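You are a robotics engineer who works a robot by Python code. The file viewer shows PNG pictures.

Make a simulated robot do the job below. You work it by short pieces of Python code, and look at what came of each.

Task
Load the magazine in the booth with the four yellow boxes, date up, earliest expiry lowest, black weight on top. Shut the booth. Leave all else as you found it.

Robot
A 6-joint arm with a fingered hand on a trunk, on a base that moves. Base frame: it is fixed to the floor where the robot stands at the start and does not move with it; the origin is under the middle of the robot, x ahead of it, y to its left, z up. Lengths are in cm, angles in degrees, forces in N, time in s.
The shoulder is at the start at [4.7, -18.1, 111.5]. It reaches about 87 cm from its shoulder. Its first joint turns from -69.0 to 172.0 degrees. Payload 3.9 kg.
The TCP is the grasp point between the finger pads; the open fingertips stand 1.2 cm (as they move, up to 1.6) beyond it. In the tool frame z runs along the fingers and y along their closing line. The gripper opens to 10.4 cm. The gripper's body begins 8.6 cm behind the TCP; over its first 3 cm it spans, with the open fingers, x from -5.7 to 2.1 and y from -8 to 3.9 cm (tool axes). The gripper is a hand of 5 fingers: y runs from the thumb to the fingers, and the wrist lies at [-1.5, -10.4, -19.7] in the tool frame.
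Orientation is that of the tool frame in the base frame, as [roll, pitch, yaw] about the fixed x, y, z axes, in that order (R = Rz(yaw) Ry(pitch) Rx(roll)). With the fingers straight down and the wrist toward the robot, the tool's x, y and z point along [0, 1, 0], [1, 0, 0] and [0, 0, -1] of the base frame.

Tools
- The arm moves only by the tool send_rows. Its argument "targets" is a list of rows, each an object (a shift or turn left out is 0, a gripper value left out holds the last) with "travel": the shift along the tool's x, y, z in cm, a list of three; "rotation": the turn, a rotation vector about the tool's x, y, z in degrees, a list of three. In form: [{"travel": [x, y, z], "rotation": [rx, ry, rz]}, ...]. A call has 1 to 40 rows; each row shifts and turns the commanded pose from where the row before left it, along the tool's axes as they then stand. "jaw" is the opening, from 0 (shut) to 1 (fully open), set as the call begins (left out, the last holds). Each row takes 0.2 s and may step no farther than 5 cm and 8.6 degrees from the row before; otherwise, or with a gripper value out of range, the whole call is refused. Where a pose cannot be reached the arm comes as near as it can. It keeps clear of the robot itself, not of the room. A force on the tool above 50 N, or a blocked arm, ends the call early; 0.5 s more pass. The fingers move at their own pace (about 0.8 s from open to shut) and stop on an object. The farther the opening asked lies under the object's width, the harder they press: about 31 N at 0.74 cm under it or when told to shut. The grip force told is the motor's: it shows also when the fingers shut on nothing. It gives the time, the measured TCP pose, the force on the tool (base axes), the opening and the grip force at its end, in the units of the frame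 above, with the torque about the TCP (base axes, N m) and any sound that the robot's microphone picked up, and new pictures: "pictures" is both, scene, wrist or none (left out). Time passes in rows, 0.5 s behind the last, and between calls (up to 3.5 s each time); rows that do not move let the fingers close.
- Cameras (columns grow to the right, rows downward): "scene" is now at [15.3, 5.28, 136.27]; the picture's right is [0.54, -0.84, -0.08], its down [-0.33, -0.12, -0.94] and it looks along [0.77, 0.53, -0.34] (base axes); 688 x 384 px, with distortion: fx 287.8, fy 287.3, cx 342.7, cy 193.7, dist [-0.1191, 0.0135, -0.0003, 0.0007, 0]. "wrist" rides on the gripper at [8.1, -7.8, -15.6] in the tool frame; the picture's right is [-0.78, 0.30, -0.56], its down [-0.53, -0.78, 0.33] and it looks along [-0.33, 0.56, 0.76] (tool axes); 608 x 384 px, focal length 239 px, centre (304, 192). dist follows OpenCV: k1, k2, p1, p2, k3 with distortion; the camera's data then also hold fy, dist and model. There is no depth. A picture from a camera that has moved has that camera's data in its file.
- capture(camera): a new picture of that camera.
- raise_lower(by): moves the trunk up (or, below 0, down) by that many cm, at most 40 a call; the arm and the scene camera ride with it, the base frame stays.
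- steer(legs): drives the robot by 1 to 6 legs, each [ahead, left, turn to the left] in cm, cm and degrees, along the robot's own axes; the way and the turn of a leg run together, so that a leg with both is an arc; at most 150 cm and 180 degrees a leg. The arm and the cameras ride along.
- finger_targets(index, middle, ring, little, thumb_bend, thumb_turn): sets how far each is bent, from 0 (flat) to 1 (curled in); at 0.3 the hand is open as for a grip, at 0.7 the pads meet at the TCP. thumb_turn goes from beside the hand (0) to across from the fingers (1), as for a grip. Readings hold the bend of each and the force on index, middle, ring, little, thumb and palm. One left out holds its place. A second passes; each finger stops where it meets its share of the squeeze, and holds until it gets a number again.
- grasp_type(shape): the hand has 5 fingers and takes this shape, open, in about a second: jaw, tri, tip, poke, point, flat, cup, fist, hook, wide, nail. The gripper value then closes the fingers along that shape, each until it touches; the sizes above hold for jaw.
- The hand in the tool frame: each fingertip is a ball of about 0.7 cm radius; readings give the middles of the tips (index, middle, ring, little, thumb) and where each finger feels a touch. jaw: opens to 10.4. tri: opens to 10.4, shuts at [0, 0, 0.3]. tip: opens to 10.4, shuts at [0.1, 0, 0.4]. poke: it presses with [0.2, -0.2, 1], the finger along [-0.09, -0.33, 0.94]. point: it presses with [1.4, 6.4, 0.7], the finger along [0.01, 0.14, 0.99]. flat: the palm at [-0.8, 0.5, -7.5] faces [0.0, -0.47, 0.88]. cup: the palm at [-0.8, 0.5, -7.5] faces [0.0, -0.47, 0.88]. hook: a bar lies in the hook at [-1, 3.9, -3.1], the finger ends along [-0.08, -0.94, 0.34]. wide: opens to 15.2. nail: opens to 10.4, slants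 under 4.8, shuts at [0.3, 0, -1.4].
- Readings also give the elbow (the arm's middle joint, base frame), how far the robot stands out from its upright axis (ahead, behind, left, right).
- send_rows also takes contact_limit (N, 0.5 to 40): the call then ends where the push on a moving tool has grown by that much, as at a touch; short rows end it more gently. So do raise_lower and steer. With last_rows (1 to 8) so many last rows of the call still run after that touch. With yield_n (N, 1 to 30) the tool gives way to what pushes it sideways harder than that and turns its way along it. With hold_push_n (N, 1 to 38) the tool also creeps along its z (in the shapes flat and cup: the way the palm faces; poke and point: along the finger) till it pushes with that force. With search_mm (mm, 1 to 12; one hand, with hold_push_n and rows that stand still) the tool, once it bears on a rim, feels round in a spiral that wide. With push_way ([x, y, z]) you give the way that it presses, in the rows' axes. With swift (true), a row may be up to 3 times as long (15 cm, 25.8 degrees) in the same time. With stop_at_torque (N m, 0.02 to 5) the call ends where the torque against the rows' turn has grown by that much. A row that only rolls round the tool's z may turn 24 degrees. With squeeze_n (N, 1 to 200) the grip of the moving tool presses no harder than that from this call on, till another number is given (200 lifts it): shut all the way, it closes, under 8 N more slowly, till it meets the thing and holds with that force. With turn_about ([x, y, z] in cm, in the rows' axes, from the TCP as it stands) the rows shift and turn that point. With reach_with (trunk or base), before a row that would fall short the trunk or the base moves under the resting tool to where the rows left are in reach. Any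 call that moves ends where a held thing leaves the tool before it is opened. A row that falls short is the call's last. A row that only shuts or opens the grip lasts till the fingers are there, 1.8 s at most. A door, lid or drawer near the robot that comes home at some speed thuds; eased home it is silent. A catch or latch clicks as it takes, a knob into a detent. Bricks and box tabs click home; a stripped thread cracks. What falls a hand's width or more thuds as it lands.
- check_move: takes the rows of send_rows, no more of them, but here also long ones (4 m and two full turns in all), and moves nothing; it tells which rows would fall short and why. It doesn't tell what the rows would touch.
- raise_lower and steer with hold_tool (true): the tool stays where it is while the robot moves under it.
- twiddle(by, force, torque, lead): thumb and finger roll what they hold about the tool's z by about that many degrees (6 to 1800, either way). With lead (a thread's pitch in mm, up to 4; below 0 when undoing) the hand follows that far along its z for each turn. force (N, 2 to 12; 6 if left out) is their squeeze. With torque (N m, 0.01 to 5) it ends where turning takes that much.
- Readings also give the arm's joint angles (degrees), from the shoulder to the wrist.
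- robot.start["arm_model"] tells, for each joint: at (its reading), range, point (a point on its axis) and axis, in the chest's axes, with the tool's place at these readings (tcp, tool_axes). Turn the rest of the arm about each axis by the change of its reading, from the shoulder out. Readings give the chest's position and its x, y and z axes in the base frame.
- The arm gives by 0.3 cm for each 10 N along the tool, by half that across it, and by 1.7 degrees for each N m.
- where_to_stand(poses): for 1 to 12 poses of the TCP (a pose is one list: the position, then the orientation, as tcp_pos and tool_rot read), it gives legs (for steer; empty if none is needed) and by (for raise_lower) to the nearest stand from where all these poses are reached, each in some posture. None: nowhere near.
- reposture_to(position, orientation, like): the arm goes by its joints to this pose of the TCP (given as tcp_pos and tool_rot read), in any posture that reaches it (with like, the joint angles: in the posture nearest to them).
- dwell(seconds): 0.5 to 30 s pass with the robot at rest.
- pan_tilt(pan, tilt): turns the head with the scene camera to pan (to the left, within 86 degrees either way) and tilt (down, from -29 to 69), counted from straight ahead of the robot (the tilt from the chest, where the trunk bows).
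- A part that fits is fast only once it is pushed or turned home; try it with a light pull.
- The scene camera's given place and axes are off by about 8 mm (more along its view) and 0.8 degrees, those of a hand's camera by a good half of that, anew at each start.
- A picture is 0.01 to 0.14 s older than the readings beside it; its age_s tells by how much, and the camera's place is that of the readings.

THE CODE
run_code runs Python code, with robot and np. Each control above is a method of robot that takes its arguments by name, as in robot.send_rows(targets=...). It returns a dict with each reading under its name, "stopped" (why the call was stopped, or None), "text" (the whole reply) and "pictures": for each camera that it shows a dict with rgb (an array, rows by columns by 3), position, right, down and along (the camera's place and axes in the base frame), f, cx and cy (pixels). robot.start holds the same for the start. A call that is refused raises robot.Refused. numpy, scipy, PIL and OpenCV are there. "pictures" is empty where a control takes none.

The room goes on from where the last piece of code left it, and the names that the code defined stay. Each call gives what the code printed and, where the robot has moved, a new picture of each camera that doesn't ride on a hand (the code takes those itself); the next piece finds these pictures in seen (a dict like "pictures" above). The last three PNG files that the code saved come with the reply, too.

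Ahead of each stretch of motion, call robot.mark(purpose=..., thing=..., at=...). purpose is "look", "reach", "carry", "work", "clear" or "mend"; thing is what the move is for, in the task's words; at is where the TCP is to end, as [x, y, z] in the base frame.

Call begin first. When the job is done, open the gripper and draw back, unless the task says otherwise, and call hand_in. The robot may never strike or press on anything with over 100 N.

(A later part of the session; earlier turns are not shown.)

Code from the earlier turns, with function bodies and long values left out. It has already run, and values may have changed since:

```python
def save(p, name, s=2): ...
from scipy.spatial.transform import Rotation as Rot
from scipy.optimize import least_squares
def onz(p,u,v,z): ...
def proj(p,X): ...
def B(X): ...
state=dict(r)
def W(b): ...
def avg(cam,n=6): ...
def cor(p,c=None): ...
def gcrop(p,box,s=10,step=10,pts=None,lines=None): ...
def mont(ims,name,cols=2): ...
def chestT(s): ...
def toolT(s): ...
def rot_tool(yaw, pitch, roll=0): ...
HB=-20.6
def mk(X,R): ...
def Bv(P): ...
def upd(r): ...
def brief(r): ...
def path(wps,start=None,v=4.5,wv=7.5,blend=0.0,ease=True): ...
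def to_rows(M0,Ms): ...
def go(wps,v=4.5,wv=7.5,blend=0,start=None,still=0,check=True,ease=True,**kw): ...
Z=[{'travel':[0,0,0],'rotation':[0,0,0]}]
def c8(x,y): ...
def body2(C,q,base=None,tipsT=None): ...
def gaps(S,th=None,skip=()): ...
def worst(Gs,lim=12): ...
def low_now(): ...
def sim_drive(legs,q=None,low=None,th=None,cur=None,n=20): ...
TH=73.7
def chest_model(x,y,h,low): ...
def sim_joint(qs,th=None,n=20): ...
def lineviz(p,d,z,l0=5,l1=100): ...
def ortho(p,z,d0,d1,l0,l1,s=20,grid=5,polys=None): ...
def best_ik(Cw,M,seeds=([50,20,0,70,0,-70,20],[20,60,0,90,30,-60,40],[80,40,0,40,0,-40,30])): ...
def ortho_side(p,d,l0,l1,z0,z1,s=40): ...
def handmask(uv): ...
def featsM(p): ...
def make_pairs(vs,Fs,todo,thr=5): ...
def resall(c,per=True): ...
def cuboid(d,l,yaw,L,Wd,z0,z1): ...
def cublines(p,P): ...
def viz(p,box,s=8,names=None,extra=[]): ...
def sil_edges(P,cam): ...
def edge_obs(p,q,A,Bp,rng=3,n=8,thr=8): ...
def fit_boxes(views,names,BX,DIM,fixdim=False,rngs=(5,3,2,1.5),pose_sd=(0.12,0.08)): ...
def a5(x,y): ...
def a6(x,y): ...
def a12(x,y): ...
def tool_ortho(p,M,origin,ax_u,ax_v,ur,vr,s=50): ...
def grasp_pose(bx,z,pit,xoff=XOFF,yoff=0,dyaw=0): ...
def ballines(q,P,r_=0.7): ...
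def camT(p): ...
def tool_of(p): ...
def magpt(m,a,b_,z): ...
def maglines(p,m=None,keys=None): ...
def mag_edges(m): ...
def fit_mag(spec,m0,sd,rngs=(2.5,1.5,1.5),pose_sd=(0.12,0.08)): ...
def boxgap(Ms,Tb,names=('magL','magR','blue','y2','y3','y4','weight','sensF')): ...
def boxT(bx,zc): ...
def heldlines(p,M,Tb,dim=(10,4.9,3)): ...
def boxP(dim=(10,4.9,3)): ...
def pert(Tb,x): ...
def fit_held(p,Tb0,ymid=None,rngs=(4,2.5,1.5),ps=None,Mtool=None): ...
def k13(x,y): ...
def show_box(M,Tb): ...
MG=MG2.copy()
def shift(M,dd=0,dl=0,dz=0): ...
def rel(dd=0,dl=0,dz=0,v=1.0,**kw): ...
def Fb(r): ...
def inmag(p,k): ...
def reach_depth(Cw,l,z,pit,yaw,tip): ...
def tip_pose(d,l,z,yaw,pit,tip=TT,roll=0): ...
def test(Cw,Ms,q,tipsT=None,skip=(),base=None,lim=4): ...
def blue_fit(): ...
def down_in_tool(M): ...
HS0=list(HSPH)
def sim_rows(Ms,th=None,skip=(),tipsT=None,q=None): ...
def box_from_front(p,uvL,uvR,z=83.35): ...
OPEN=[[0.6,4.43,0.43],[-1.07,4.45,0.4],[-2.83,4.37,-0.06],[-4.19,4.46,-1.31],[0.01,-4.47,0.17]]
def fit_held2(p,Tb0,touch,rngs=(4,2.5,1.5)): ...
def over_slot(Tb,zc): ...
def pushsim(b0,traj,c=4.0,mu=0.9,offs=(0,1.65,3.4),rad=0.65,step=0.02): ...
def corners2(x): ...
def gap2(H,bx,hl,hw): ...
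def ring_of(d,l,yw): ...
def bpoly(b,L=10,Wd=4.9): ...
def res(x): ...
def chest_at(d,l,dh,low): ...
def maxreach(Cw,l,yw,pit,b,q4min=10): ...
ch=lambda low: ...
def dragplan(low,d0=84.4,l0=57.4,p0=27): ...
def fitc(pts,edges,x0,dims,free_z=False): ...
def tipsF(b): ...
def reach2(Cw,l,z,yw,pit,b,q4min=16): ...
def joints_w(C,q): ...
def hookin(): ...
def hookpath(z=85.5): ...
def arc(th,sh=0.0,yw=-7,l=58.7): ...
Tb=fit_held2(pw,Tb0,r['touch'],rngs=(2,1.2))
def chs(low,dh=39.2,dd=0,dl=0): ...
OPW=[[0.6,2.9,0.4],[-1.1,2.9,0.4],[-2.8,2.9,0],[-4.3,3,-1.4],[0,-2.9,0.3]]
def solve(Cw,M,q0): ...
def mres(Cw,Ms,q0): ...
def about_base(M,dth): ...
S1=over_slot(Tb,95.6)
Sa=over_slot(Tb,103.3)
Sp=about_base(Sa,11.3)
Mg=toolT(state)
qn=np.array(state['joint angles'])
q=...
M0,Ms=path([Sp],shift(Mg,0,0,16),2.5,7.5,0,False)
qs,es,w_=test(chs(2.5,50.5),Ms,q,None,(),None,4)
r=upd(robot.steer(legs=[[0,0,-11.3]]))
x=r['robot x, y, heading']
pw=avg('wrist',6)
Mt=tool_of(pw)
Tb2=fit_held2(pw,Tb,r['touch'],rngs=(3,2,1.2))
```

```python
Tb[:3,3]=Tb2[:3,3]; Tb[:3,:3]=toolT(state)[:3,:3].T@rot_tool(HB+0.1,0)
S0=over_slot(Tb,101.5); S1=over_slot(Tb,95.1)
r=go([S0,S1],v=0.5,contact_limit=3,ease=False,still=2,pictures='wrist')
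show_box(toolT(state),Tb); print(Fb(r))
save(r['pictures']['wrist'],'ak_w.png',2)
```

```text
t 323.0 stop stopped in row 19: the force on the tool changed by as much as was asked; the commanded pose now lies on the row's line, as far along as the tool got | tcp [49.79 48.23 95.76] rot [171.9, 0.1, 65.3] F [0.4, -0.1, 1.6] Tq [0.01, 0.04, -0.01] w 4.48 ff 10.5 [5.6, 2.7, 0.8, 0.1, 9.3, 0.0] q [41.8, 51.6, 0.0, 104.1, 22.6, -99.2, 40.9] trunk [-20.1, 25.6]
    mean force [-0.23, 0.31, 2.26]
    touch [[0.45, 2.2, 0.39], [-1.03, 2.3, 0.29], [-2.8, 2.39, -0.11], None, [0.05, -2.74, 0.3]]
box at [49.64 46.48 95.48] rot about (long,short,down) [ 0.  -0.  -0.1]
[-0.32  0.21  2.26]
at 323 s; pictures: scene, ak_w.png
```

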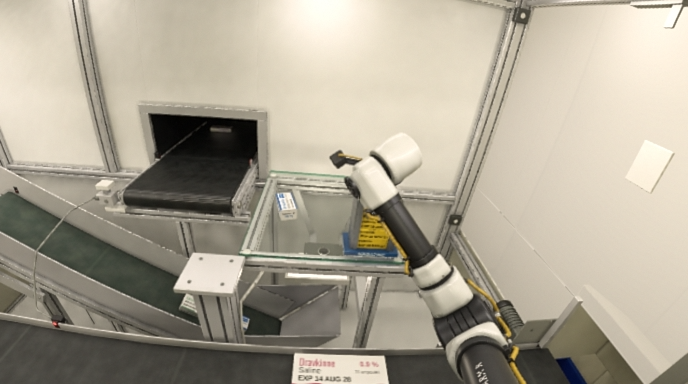

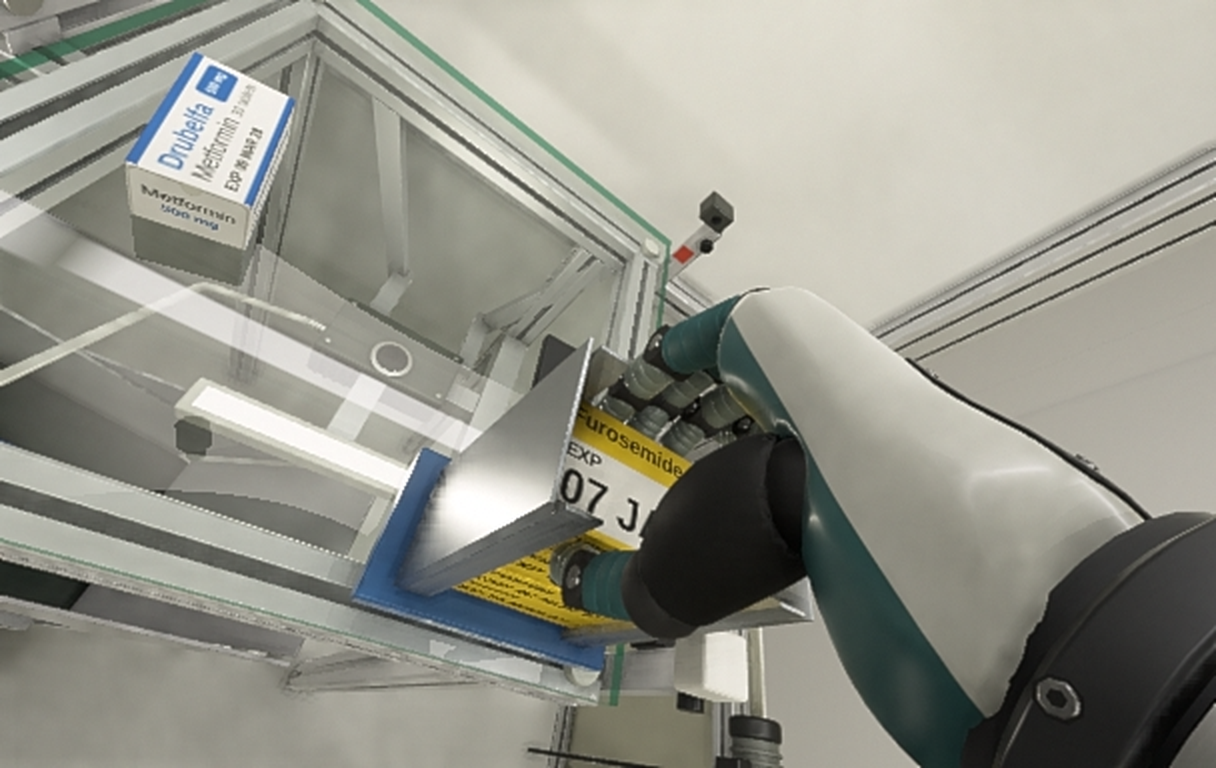

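```python
Mc=toolT(state); U0=shift(Mc,0,0,103.0-Mc[2,3])
robot.mark(purpose='clear',thing='yellow box 07 JAN 29',at=[float(x) for x in U0[:3,3]])
r=upd(robot.send_rows(targets=Z*3,jaw=0.62,squeeze_n=200)); brief(r)
r=go([U0],v=0.7,contact_limit=6,ease=False)
pw=avg('wrist',6); ps=avg('scene',6); save(pw,'al_w.png',2)
mont([gcrop(pw,(150,170,350,345),5,lines=cublines(pw,cuboid(*MG[:3],10,4.9,93.95,97.05))),gcrop(ps,(325,165,425,265),8)],'al_c.png')
pw_slot=pw
```

```text
t 324.4 stop None | tcp [49.81 48.23 95.71] rot [171.8, 0.1, 65.3] F [-0.5, -0.1, 0.0] Tq [0.02, -0.01, -0.02] w 6.51 ff 0.0 [0.0, 0.0, 0.0, 0.0, 0.0, 0.0] q [41.7, 51.7, 0.0, 104.2, 22.5, -99.1, 41.0] trunk [-20.1, 25.6]
    mean force [-0.03, -0.14, 0.36]
t 327.9 stop None | tcp [ 49.76  48.42 103.09] rot [171.8, 0.1, 65.3] F [-0.5, 0.6, 0.2] Tq [0.04, 0.01, 0.01] w 6.51 ff 0.0 [0.0, 0.0, 0.1, 0.0, 0.0, 0.0] q [58.0, 45.9, 0.0, 99.6, 16.8, -109.4, 30.3] trunk [-20.1, 25.6]
at 328 s; pictures: scene, al_w.png, al_c.png
```

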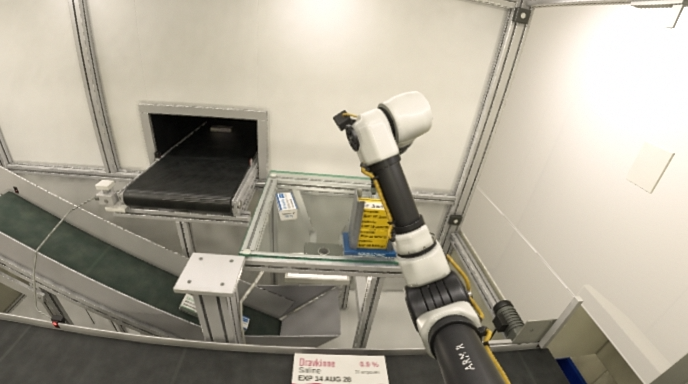

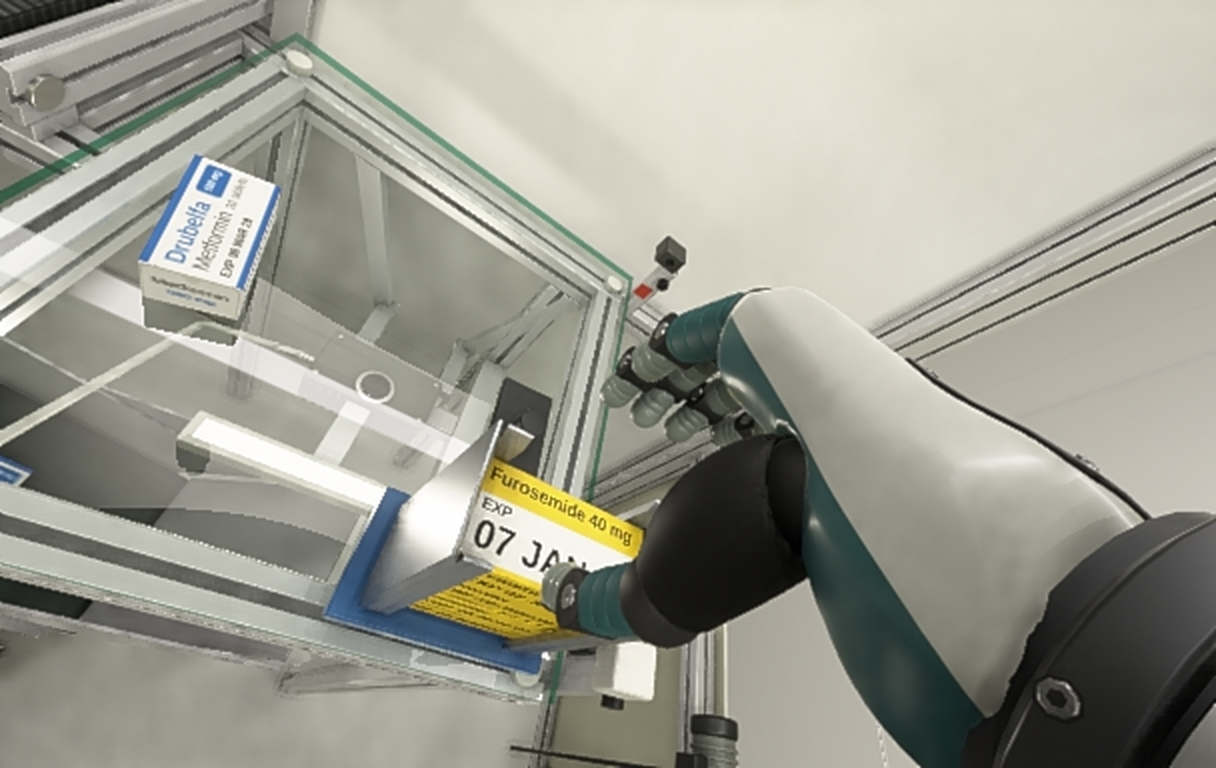

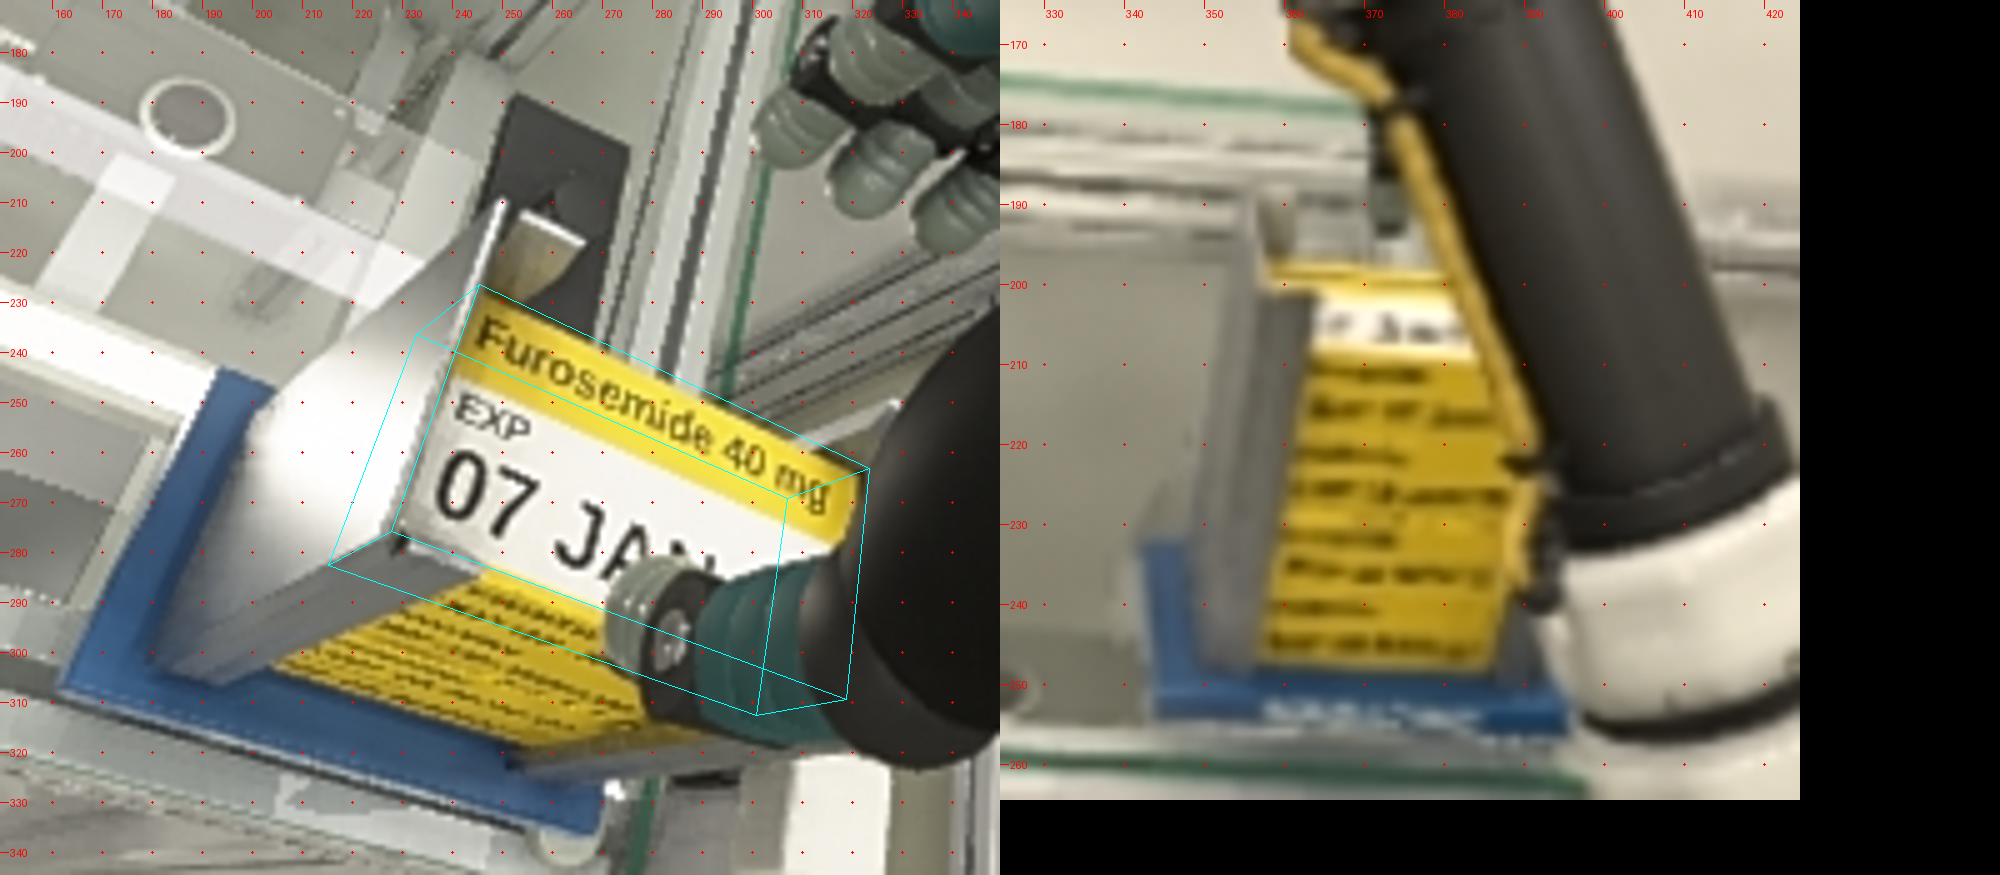

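```python
cw=cor(pw)
a=B(onz(cw,252.3,188.2,84.15)); b_=B(onz(cw,275.6,198.8,84.15)); c_=B(onz(cw,268.3,239.5,84.15)); print(np.round([a,b_,c_],2),np.linalg.norm(a-b_))
print('yaw of right edge',np.degrees(np.arctan2(b_[1]-c_[1],b_[0]-c_[0])))
g=np.clip((pw['rgb']/255.)**0.5*255,0,255); pg=dict(pw); pg['rgb']=g
gcrop(pg,(235,180,290,245),14,step=5).save('am_c.png')
xb,yb,hb=state['robot x, y, heading']; Cn=chestT(state); En=np.linalg.inv(chest_model(xb,yb,hb,low_now()))@Cn
Mc=toolT(state); qn=np.array(state['joint angles'])
for dh in (47,50):
    Ma=about_base(Mc,dh-38.8); Cw=chs(low_now(),dh,-0.4)
    for P,yw in (((60,55,103),-40),((58,55,103),-50)):
        Mb=mk(W(P),rot_tool(HB+yw,4)); M0,Ms=path([Mb],Ma,3,7.5,0,False); qs,es,w_=test(Cw,Ms,qn,OPEN,(),None,3); q=qs[-1]; print(dh,P,np.round(q),round(max(es),2),w_)
        for low in (8,12,16):
            qs,es,w_=test(chs(low,dh,-0.4),[shift(Mb,0,0,low_now()-low)],q,OPEN,(),None,3); q=qs[-1]; print('   ',low,np.round(q),round(es[0],2),w_)
    for yw,pit,rol in ((-60,2,-4),(-68,3,-3),(-72,6,0),(-75,8,0),(-65,0,-6)):
        M=mk(W([62,45.8,85]),rot_tool(HB+yw,pit,rol)); q,e=solve(chs(16,dh,-0.4),M,np.array([85,40,0,50,-20,-90,60.]))
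        G=gaps(body2(chs(16,dh,-0.4),q,None,OPW),TH,('weight','table')); print('  pick',yw,pit,rol,np.round(q),round(e,1),{k:v for k,v in G.items() if v[0]<3})
print(HS0)
```

```text
[[66.55 48.78 84.15]
 [67.02 44.01 84.15]
 [58.89 43.21 84.15]] 4.7959403304198
yaw of right edge 5.583358050602903
47 (60, 55, 103) [ 90.  31.   0.  37. -29. -94.  49.] 0.01 {}
    8 [  91.   34.    0.   47.  -26. -100.   46.] 0.0 {}
    12 [  92.   35.    0.   53.  -24. -103.   44.] 0.01 {'magL': (2.8, 'hand', 0)}
    16 [  95.   37.    0.   58.  -23. -106.   43.] 0.0 {'magL': (1.5, 'hand', 0), 'weight': (2.5, 'tip', 0)}
47 (58, 55, 103) [  89.   30.    0.   39.  -33. -100.   57.] 0.01 {}
    8 [  90.   32.    0.   48.  -31. -105.   54.] 0.0 {}
    12 [  92.   34.    0.   54.  -29. -109.   51.] 0.0 {'magL': (1.6, 'hand', 0)}
    16 [  94.   35.    0.   58.  -28. -111.   50.] 0.0 {'magL': (0.0, 'hand', 0), 'weight': (2.4, 'tip', 0)}
  pick -60 2 -4 [103.  42.   0.  30. -31. -98.  57.] 0.0 {'magL': (0.7, 'hand')}
  pick -68 3 -3 [109.  40.   0.  20. -38. -97.  66.] 0.0 {'magL': (1.3, 'hand')}
  pick -72 6 0 [105.  40.   0.  26. -38. -99.  70.] 0.0 {'magL': (0.9, 'hand')}
  pick -75 8 0 [107.  39.   0.  21. -42. -98.  75.] 0.0 {'magL': (1.4, 'hand')}
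  pick -65 0 -6 [121.  40.   0.   3. -42. -91.  66.] 0.2 {'magL': (1.7, 'hand')}
50 (60, 55, 103) [ 87.  36.   0.  41. -26. -96.  48.] 0.02 {}
    8 [  89.   38.    0.   50.  -23. -101.   46.] 0.0 {}
    12 [  90.   40.    0.   56.  -21. -104.   44.] 0.0 {'magL': (2.8, 'hand', 0)}
    16 [  93.   42.    0.   60.  -19. -107.   43.] 0.0 {'magL': (1.5, 'hand', 0), 'weight': (2.5, 'tip', 0)}
50 (58, 55, 103) [  87.   34.    0.   42.  -31. -102.   56.] 0.01 {}
    8 [  88.   37.    0.   51.  -28. -107.   53.] 0.02 {}
    12 [  90.   39.    0.   56.  -27. -110.   51.] 0.0 {'magL': (1.6, 'hand', 0)}
    16 [  92.   40.    0.   60.  -25. -113.   50.] 0.0 {'magL': (0.0, 'hand', 0), 'weight': (2.4, 'tip', 0)}
  pick -60 2 -4 [101.  46.   0.  33. -29. -99.  56.] 0.0 {'magL': (0.7, 'hand')}
  pick -68 3 -3 [107.  44.   0.  23. -36. -98.  65.] 0.0 {'magL': (1.3, 'hand')}
  pick -72 6 0 [ 103.   44.    0.   29.  -36. -100.   69.] 0.0 {'magL': (0.9, 'hand')}
  pick -75 8 0 [105.  43.   0.  24. -40. -99.  73.] 0.0 {'magL': (1.4, 'hand')}
  pick -65 0 -6 [121.  44.   0.   3. -43. -90.  66.] 0.1 {'magL': (1.9, 'hand')}
[((-1.5, -7.1, -15.3), 4.3), ((-1.5, -4, -12), 3.8), ((0, -1, -9.5), 2.6), ((-3.2, -1, -9.5), 2.6), ((0, 2.3, -7), 2.2), ((-3.5, 2.3, -7), 2.2), ((0.3, -3.5, -7), 2.2), ((0.1, -4.8, -3.5), 1.4), ((8.1, -7.8, -16), 2.6), ((4.5, -8, -16), 2.0)]
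at 328 s; pictures: am_c.png
```

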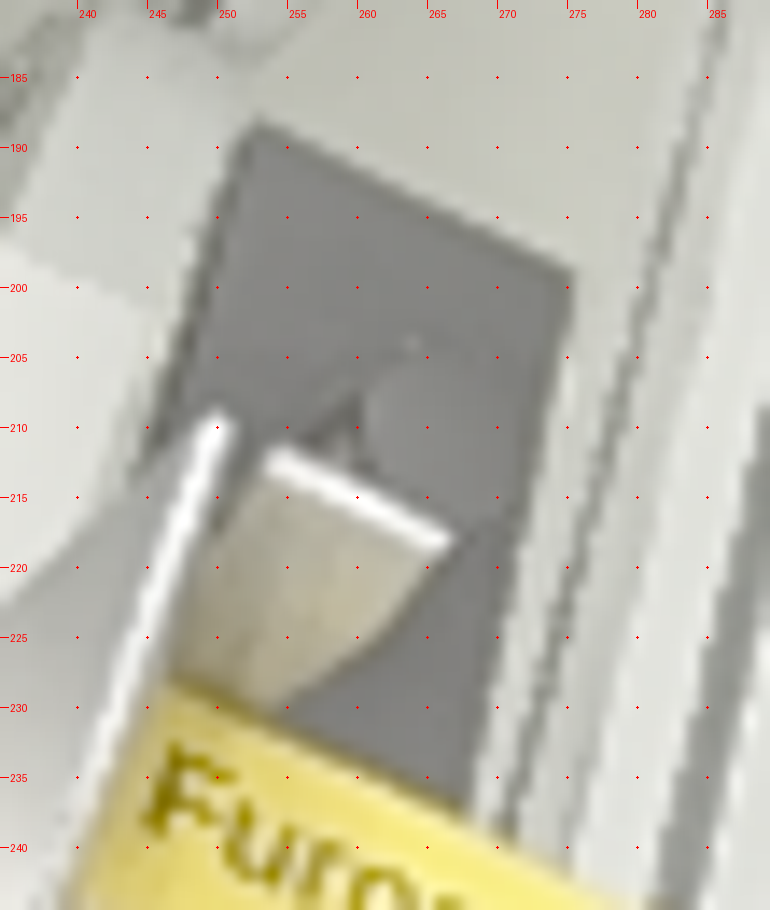

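```python
PICK=mk(W([61.8,45.9,85]),rot_tool(HB-68,3,-3))
robot.mark(purpose='reach',thing='black weight',at=[float(x) for x in PICK[:3,3]])
r=upd(robot.steer(legs=[[-0.4,0,9.2]])); brief(r)
x=r['robot x, y, heading']; print('base',np.round(B([x[0],x[1],0])[:2],1),x[2]-HB)
Mb=mk(W([61.5,56,103.3]),rot_tool(HB-38,4))
M0,Ms=path([Mb],None,3,7.5,0,False); qs,es,Gs=sim_rows(Ms,TH); print(np.round(qs[-1]),worst(Gs,3))
r=go([Mb],v=3.0,jaw=0.5)
r=upd(robot.raise_lower(by=-(16-low_now()))); brief(r)
pw=avg('wrist',8); save(pw,'an_w.png',2); print(np.round(state['fingertips'],2))
```

```text
t 329.3 stop None | tcp [ 49.87  60.34 103.01] rot [171.8, 0.1, 74.6] F [0.2, -0.5, -0.3] Tq [0.01, 0.02, -0.02] w 6.51 ff 0.0 [0.0, 0.0, 0.0, 0.0, 0.0, 0.0] q [57.9, 45.8, 0.0, 99.6, 16.7, -109.4, 30.3] trunk [-20.1, 25.7]
base [-25.5  56.9] 48.8
[ 95.  32.   0.  28. -30. -89.  49.] {}
t 331.7 stop None | tcp [ 61.42  55.94 103.41] rot [176.0, 0.0, 31.4] F [0.0, -0.2, -0.2] Tq [-0.02, 0.05, 0.01] w 5.15 ff 0.0 [0.0, 0.0, 0.1, 0.0, 0.0, 0.1] q [94.0, 31.5, 0.0, 31.6, -29.8, -90.5, 48.4] trunk [-20.1, 25.7]
t 334.0 stop None | tcp [61.36 55.78 90.  ] rot [176.0, -0.2, 31.3] F [0.0, -0.3, -0.4] Tq [0.0, 0.0, 0.0] w 5.15 ff 0.1 [0.0, 0.1, 0.0, 0.0, 0.0, 0.1] q [97.6, 37.0, 0.0, 54.1, -23.1, -103.6, 41.4] trunk [-6.5, 39.3]
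[[ 0.63  3.32  0.37]
 [-1.15  3.29  0.41]
 [-2.77  3.44  0.01]
 [-4.17  3.51 -1.21]
 [-0.03 -3.4   0.33]]
at 334 s; pictures: scene, an_w.png
```

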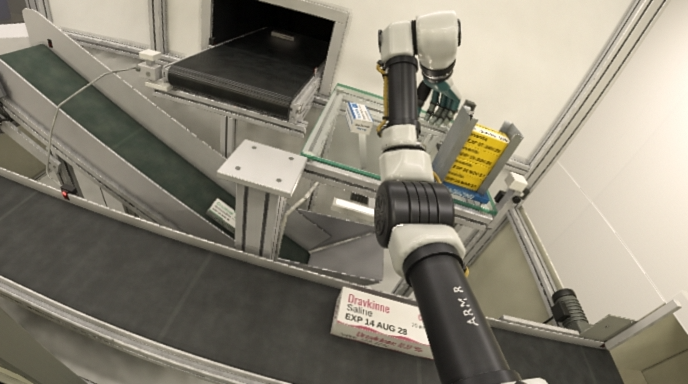

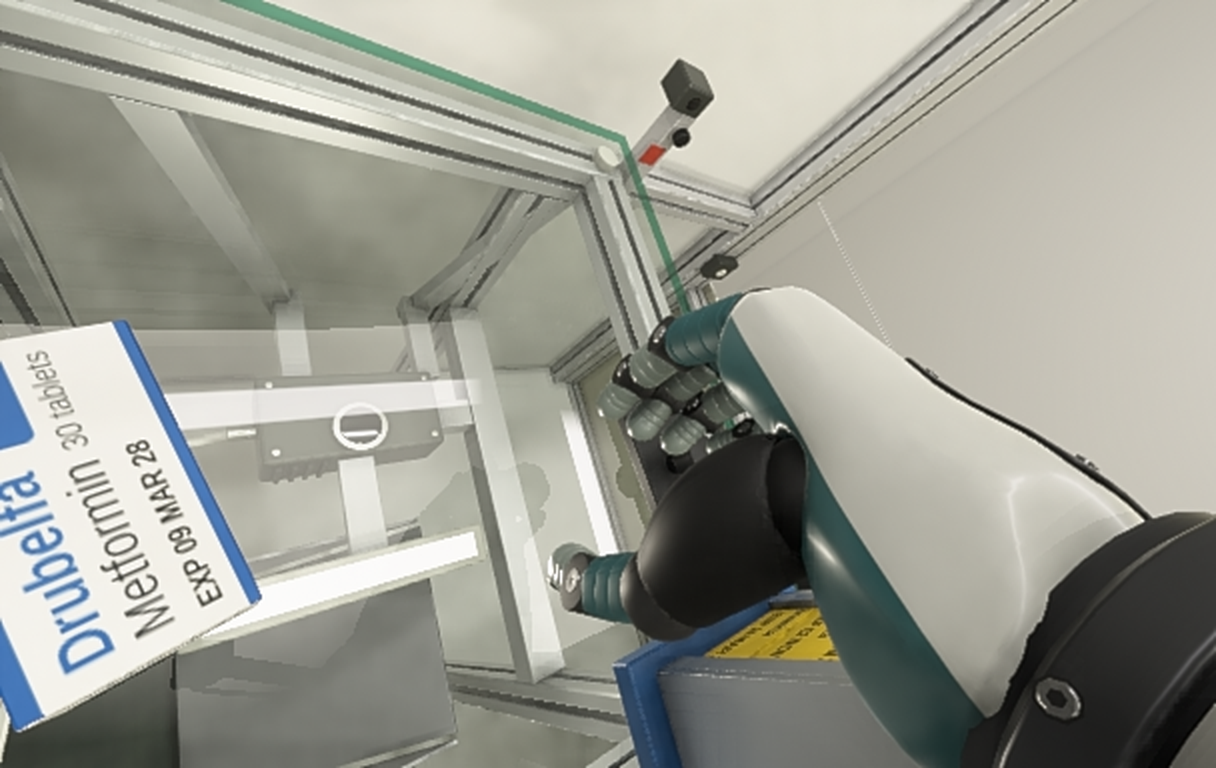

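```python
K1=mk(W([62.6,52,89.6]),rot_tool(HB-52,3.5,-1.5)); K2=mk(W([62.2,48,89.0]),rot_tool(HB-65,3,-2.5)); K3=mk(W([61.9,46.0,88.3]),rot_tool(HB-68,3,-2.5)); K4=mk(W([61.8,45.9,85]),rot_tool(HB-68,3,-2.5))
M0,Ms=path([K1,K2,K3,K4],None,1.2,7.5,0,False); qs,es,Gs=sim_rows(Ms,TH,('weight',))
for M,q_,e,G in zip(Ms,qs,es,Gs): print(np.round(Bv(M[:3,3])[0],1),np.round(q_),round(e,2),{k:v for k,v in G.items() if v[0]<3})
print(robot.check_move(targets=to_rows(M0,Ms))['text'][:300])
```

```text
[61.7 54.7 89.9] [ 100.   37.    0.   48.  -26. -102.   44.] 0.0 {}
[62.1 53.7 89.8] [ 103.   37.    0.   43.  -29. -101.   47.] 0.0 {'magL': (2.9, 'hand')}
[62.4 52.6 89.7] [106.  37.   0.  37. -32. -99.  50.] 0.0 {}
[62.6 51.5 89.5] [108.  37.   0.  31. -35. -98.  53.] 0.01 {}
[62.4 50.4 89.4] [110.  38.   0.  27. -37. -98.  56.] 0.0 {'magL': (2.8, 'hand')}
[62.3 49.3 89.2] [113.  38.   0.  22. -39. -97.  60.] 0.01 {'magL': (2.7, 'hand')}
[62.2 48.2 89. ] [117.  39.   0.  15. -42. -96.  64.] 0.01 {'magL': (2.8, 'hand')}
[62.1 47.1 88.7] [117.  40.   0.  15. -42. -96.  65.] 0.02 {'magL': (2.7, 'hand')}
[61.9 46.1 88.3] [117.  40.   0.  15. -42. -96.  66.] 0.01 {'magL': (2.4, 'hand')}
[61.9 46.  87.2] [113.  41.   0.  19. -40. -97.  65.] 0.01 {'magL': (1.8, 'hand')}
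[61.8 45.9 86.1] [109.  41.   0.  23. -37. -98.  65.] 0.0 {'table': (2.1, 'tip'), 'magL': (1.3, 'hand')}
[61.8 45.9 85. ] [106.  42.   0.  26. -35. -99.  65.] 0.0 {'table': (0.9, 'tip'), 'magL': (1.0, 'hand')}
every row is in reach
fingertips at the last pose, as now bent (base frame): [[155.9, -7.4, 84.5], [154.2, -7.5, 84.6], [152.6, -7.6, 85.0], [151.2, -7.7, 86.3], [155.1, -0.8, 84.2]]
at 334 s; pictures: scene
```

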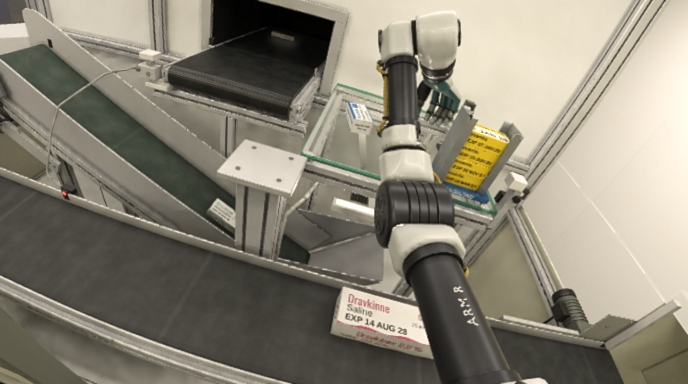

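```python
K1=mk(W([62.5,52,89.5]),rot_tool(HB-51,4,-0.5)); K2=mk(W([62.1,48.3,88.7]),rot_tool(HB-63,4,-1.5)); K3=mk(W([61.9,46.1,88.0]),rot_tool(HB-67,4,-1.5))
r=go([K1,K2,K3],v=1.0,blend=1.0,contact_limit=4)
pw=avg('wrist',10); ps=avg('scene',6); save(pw,'ao_w.png',2)
pg=dict(pw); pg['rgb']=np.clip((pw['rgb']/255.)**0.55*255,0,255)
gcrop(pg,(220,170,370,330),7).save('ao_c.png')
gcrop(ps,(400,20,560,200),5).save('ao_s.png')
```

```text
t 338.5 stop None | tcp [61.95 46.23 87.77] rot [176.0, 1.3, 2.6] F [0.6, 0.7, -0.3] Tq [-0.01, -0.03, 0.01] w 5.15 ff 0.0 [0.0, 0.1, 0.0, 0.0, 0.0, 0.0] q [108.4, 41.0, 0.0, 27.5, -37.5, -100.0, 62.5] trunk [-6.5, 39.3]
at 339 s; pictures: scene, ao_w.png, ao_c.png, ao_s.png
```

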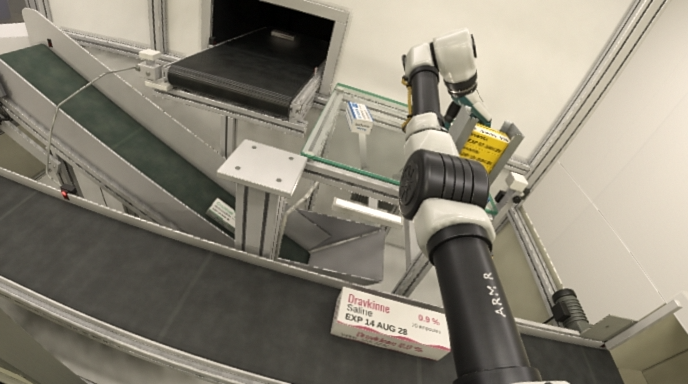

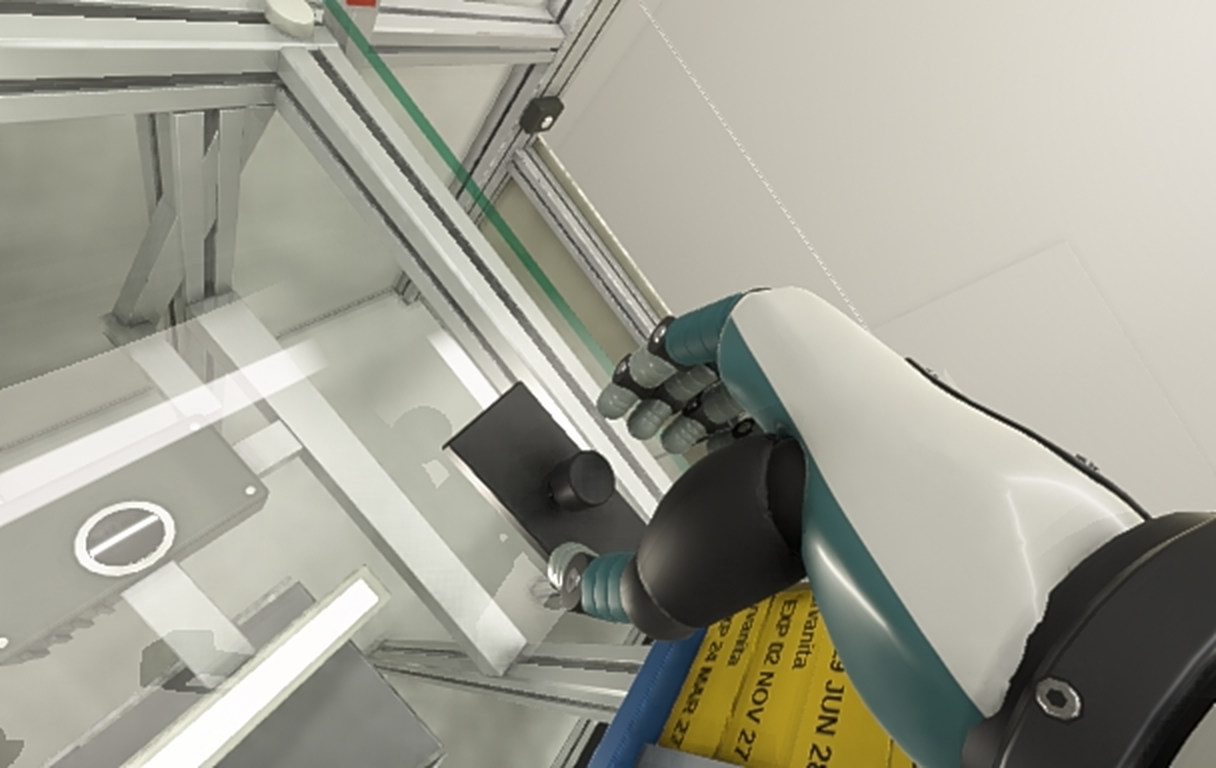

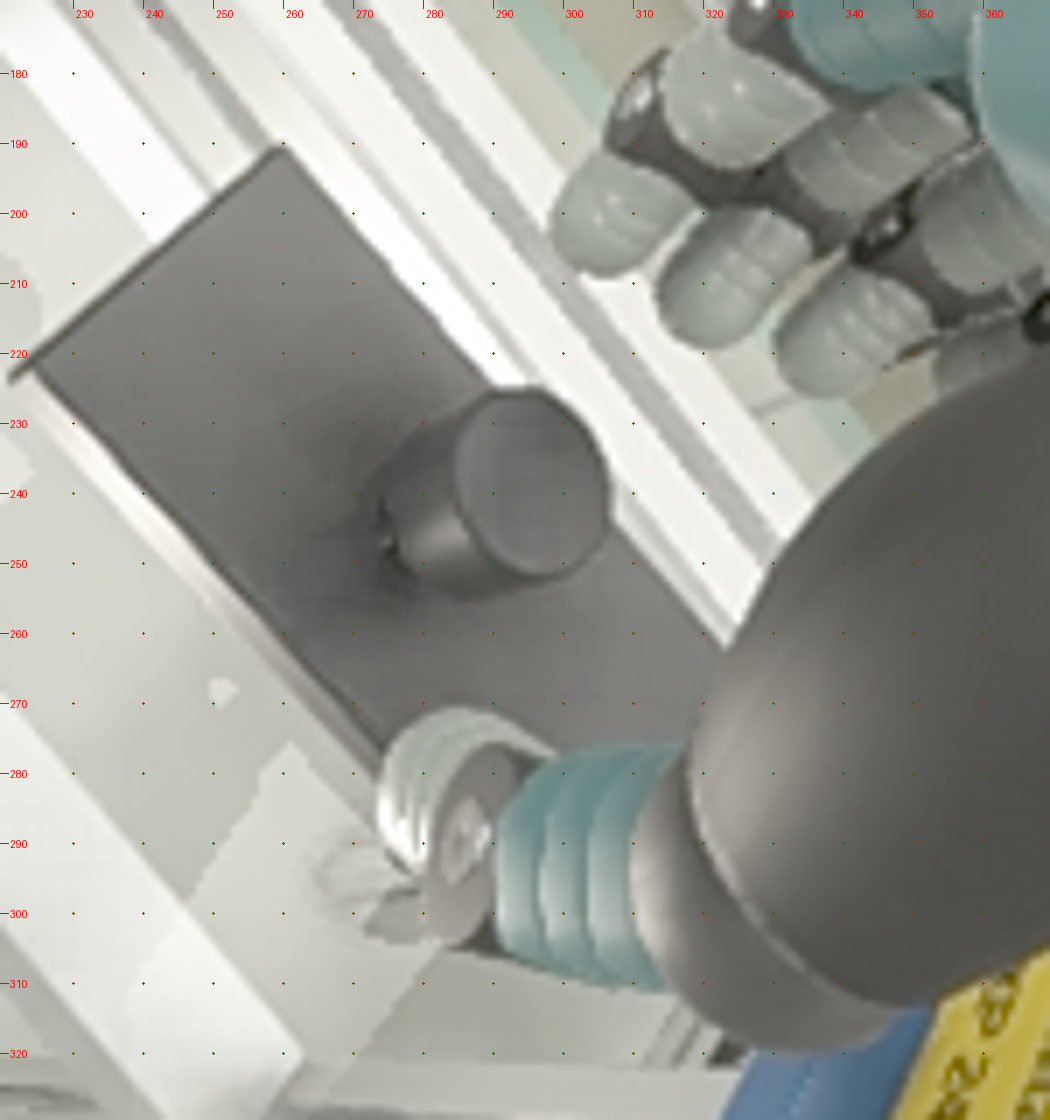

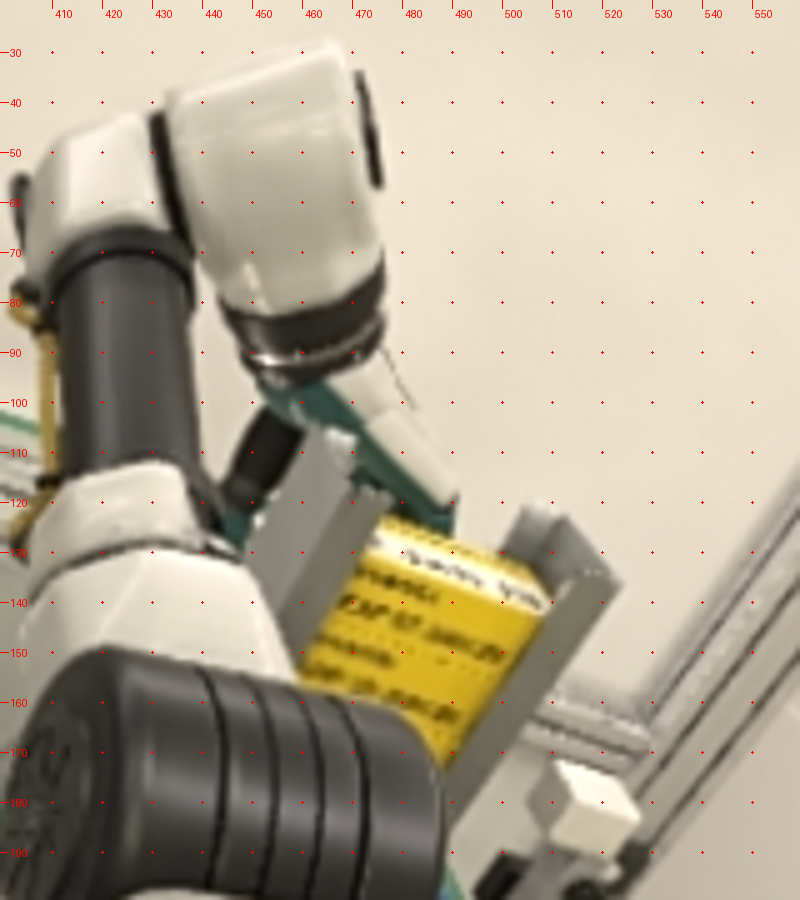

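```python
cw=cor(pw); c0=cor(pw_slot)
def wpts(x):  # d,l,yaw of long axis,L,W,zt,zk,rk,hk
    return cuboid(x[0],x[1],x[2]+90,x[3],x[4],83.35,x[5])
def circ(x,z,n=40): return np.array([W([x[0]+x[7]*np.cos(a),x[1]+x[7]*np.sin(a),z]) for a in np.linspace(0,2*np.pi,n)])
def dline(uv,a,b_,u): t=uv[b_]-uv[a]; t/=np.linalg.norm(t); e=np.array(u)-uv[a]; return t[0]*e[1]-t[1]*e[0]
P=wpts([61.8,45.9,5.6,10,4.8,84.1]); print(np.round(Bv(P),1))
def res(x):
    P=wpts(x); uv=proj(cw,P); u0=proj(c0,P); kt=proj(cw,circ(x,x[6])); kb=proj(cw,circ(x,x[6]-x[8])); k0=proj(c0,circ(x,x[6]))
    R_=[uv[5]-[259.6,190.0],uv[6]-[224,221.5],uv[2]-[220.6,224.3],[dline(uv,5,4,(323.3,262)),dline(uv,6,7,(274,276.5))],
        (u0[6]-[252.6,188.0])*0.5,(u0[5]-[275.6,198.7])*0.5,[0.5*dline(u0,5,4,(268.3,239.5))],
        [kt[:,0].min()-284.5,kt[:,0].max()-307,kt[:,1].min()-224.7,kt[:,1].max()-252.3,kb[:,0].min()-273.8,kb[:,1].max()-255.3],
        [0.5*(k0[:,0].min()-260.2),0.5*(k0[:,1].min()-203.6),(x[3]-9.9)/0.3]]
    return np.concatenate(R_)
s_=least_squares(res,[61.8,45.9,5.6,10,4.8,84.1,86.5,1.1,1.3]); WG=s_.x; print(np.round(WG,2),np.round(s_.fun,1))
gcrop(pg,(210,180,350,300),8,lines=cublines(pw,wpts(WG))+[proj(cw,circ(WG,WG[6])),proj(cw,circ(WG,WG[6]-WG[8]))]).save('ap_c.png')
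```

```text
[[57.1 43.  83.4]
 [67.  44.  83.4]
 [66.5 48.8 83.4]
 [56.6 47.8 83.4]
 [57.1 43.  84.1]
 [67.  44.  84.1]
 [66.5 48.8 84.1]
 [56.6 47.8 84.1]]
[62.26 45.7   4.26  9.87  4.85 84.04 86.71  1.16  1.66] [ 0.1  0.3 -0.5  0.3  0.  -0.1 -0.2  0.4  0.8 -0.3  0.8 -0.1  0.4 -0.2
 -0.   0.  -0.3  0.2  0.5  0.8 -0.  -0.1]
at 339 s; pictures: ap_c.png
```

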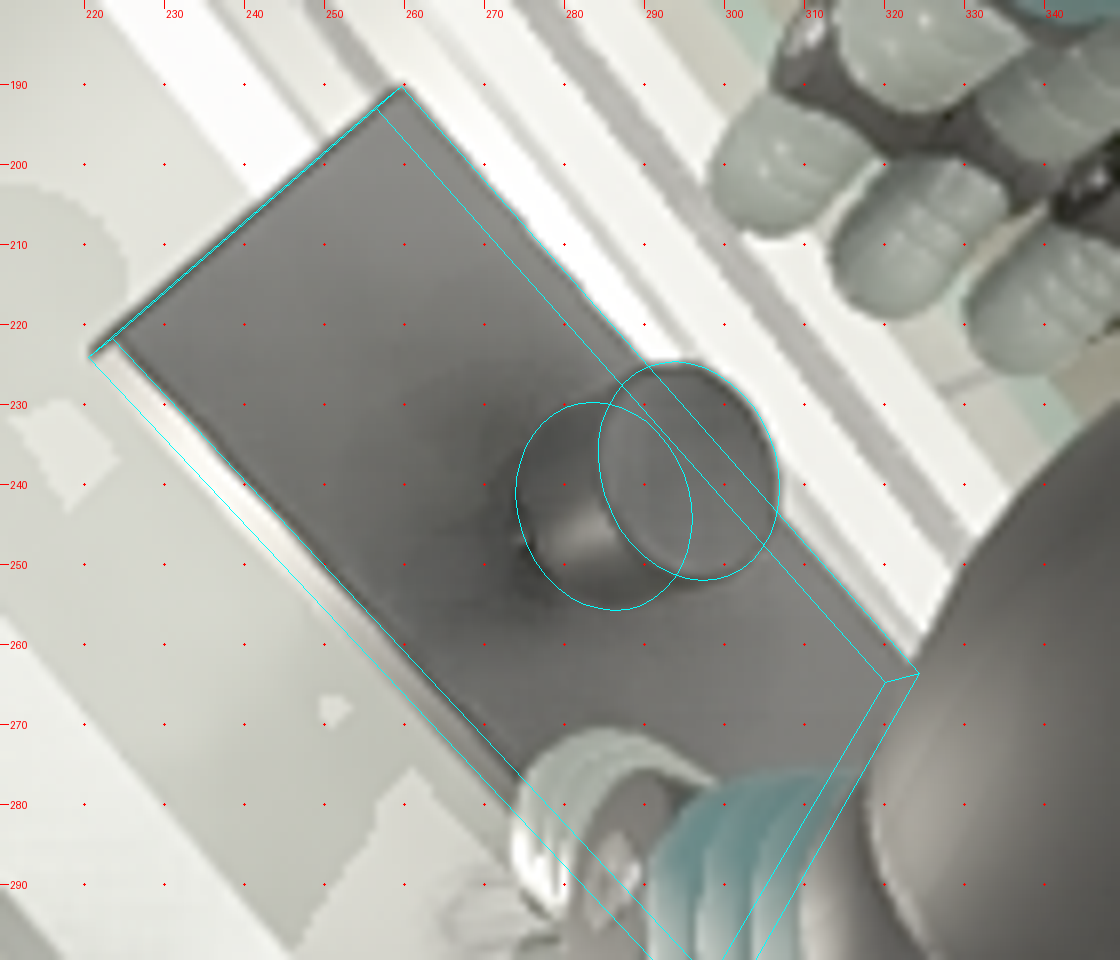

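```python
Rw=rot_tool(HB-67,4,-1.5); KN=W([WG[0],WG[1],85.2])
PICK=mk(KN-Rw@np.array([-0.2,0.05,0.35]),Rw); print(np.round(Bv(PICK[:3,3]),2))
M0,Ms=path([shift(PICK,0,0,1.6),PICK],None,0.5,7.5,0,False); qs,es,Gs=sim_rows(Ms,TH,('weight',)); print(np.round(qs[-1]),worst(Gs,3))
r=go([shift(PICK,0,0,1.6),PICK],v=0.5,contact_limit=3,ease=False,jaw=0.42)
if r['stopped'] is None:
    r=upd(robot.send_rows(targets=Z*5,jaw=0,squeeze_n=15)); brief(r); print(np.round(state['fingertips'],2))
    pw=avg('wrist',8); pg=dict(pw); pg['rgb']=np.clip((pw['rgb']/255.)**0.55*255,0,255); cw=cor(pw)
    gcrop(pg,(215,150,375,300),7,lines=cublines(pw,wpts(WG))+[proj(cw,circ(WG,WG[6]))]).save('aq_c.png')
```

```text
[[62.42 45.85 85.54]]
[107.  42.   0.  25. -36. -97.  65.] {'magL': (1.2, 'hand', 4), 'table': (1.4, 'tip', 4)}
t 339.9 stop None | tcp [62.59 45.98 85.45] rot [176.1, 1.5, 2.1] F [0.1, 0.0, -0.6] Tq [0.02, 0.02, 0.0] w 4.29 ff 0.2 [0.0, 0.0, 0.1, 0.0, 0.0, 0.0] q [106.3, 41.6, 0.0, 26.3, -35.9, -98.3, 64.6] trunk [-6.5, 39.3]
t 342.2 stop None | tcp [62.58 46.   85.47] rot [176.1, 1.5, 2.2] F [0.1, 0.3, -0.1] Tq [0.0, 0.0, 0.01] w 0.78 ff 11.3 [0.1, 3.3, 2.7, 0.0, 6.5, 0.1] q [106.4, 41.5, 0.0, 26.3, -35.9, -98.3, 64.6] trunk [-6.5, 39.3]
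    mean force [0.06, 0.23, 0.19]
    touch [None, [-1.21, 0.68, 0.4], [-2.32, 0.25, 0.09], None, [-0.04, -0.63, 0.13]]
[[ 0.56  0.16  0.19]
 [-1.15  1.21  0.37]
 [-2.81  0.54  0.13]
 [-4.22  0.55 -1.22]
 [ 0.26 -0.99  0.09]]
at 342 s; pictures: scene, aq_c.png
```

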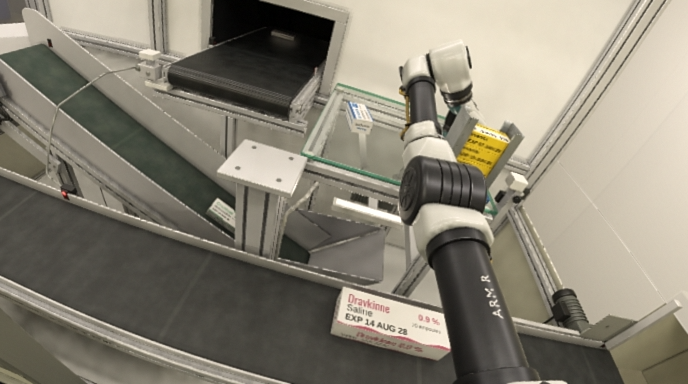

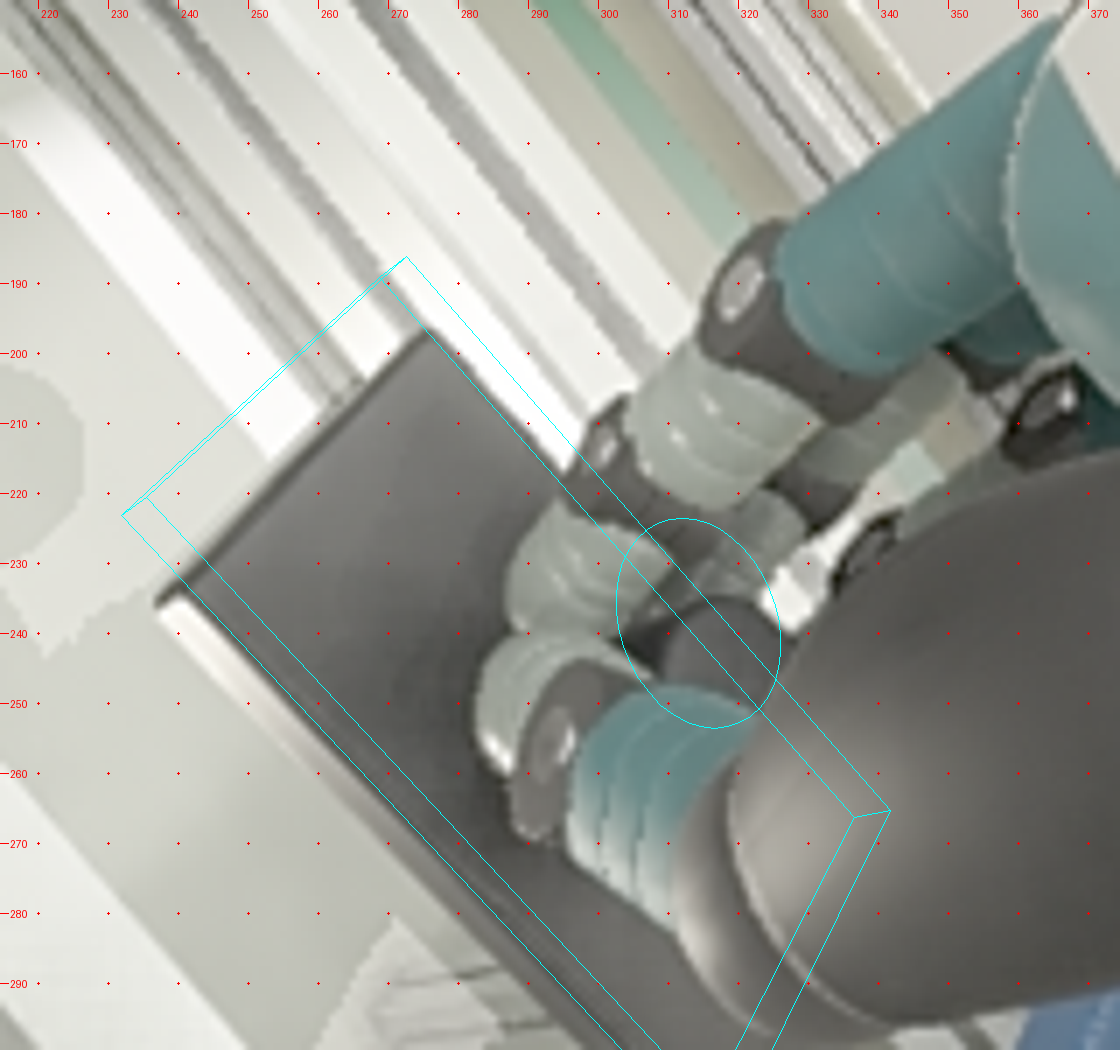

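```python
def fitw(cw,c5,c6,c2,e54,e67,x0,dz=0):
    def res(x):
        X=np.r_[x[:3],WG[3:]]; P=wpts(X)+[0,0,dz]; uv=proj(cw,P)
        return np.concatenate([uv[5]-c5,uv[6]-c6,uv[2]-c2,[dline(uv,5,4,e54),dline(uv,6,7,e67)]])
    s_=least_squares(res,x0[:3]); print(np.round(s_.x,2),np.round(s_.fun,1)); return np.r_[s_.x,WG[3:]]
WG2=fitw(cw,(275.8,196.3),(240.5,233.8),(236.6,236.2),(294.5,217.5),(309,305),WG)
Mt=tool_of(pw); Mi=np.linalg.inv(Mt)
print('knob by camera now',np.round((Mi@np.r_[W([WG2[0],WG2[1],85.85]),1])[:3],2),' before',np.round((Mi@np.r_[W([WG[0],WG[1],85.85]),1])[:3],2))
tp=np.array(state['fingertips'])[[1,2,4]]
s_=least_squares(lambda c: np.linalg.norm(tp[:,:2]-c[:2],axis=1)-c[2],[-1.4,-0.5,1.7]); print('knob by touch',np.round(s_.x,2))
tw=np.array(state['fingertips'])@Mt[:3,:3].T+Mt[:3,3]
gcrop(pg,(215,150,375,310),7,lines=cublines(pw,wpts(WG2))+[proj(cw,circ(WG2,WG2[6]))],pts=proj(cw,tw)).save('aq_c2.png')
```

```text
[61.32 46.    5.32] [ 0.3  0.1 -0.4  0.2 -0.2  0.   0.5  0.1]
knob by camera now [-1.04 -0.31 -0.34]  before [-0.29  0.32 -0.32]
knob by touch [-1.42 -0.51  1.75]
at 342 s; pictures: aq_c2.png
```

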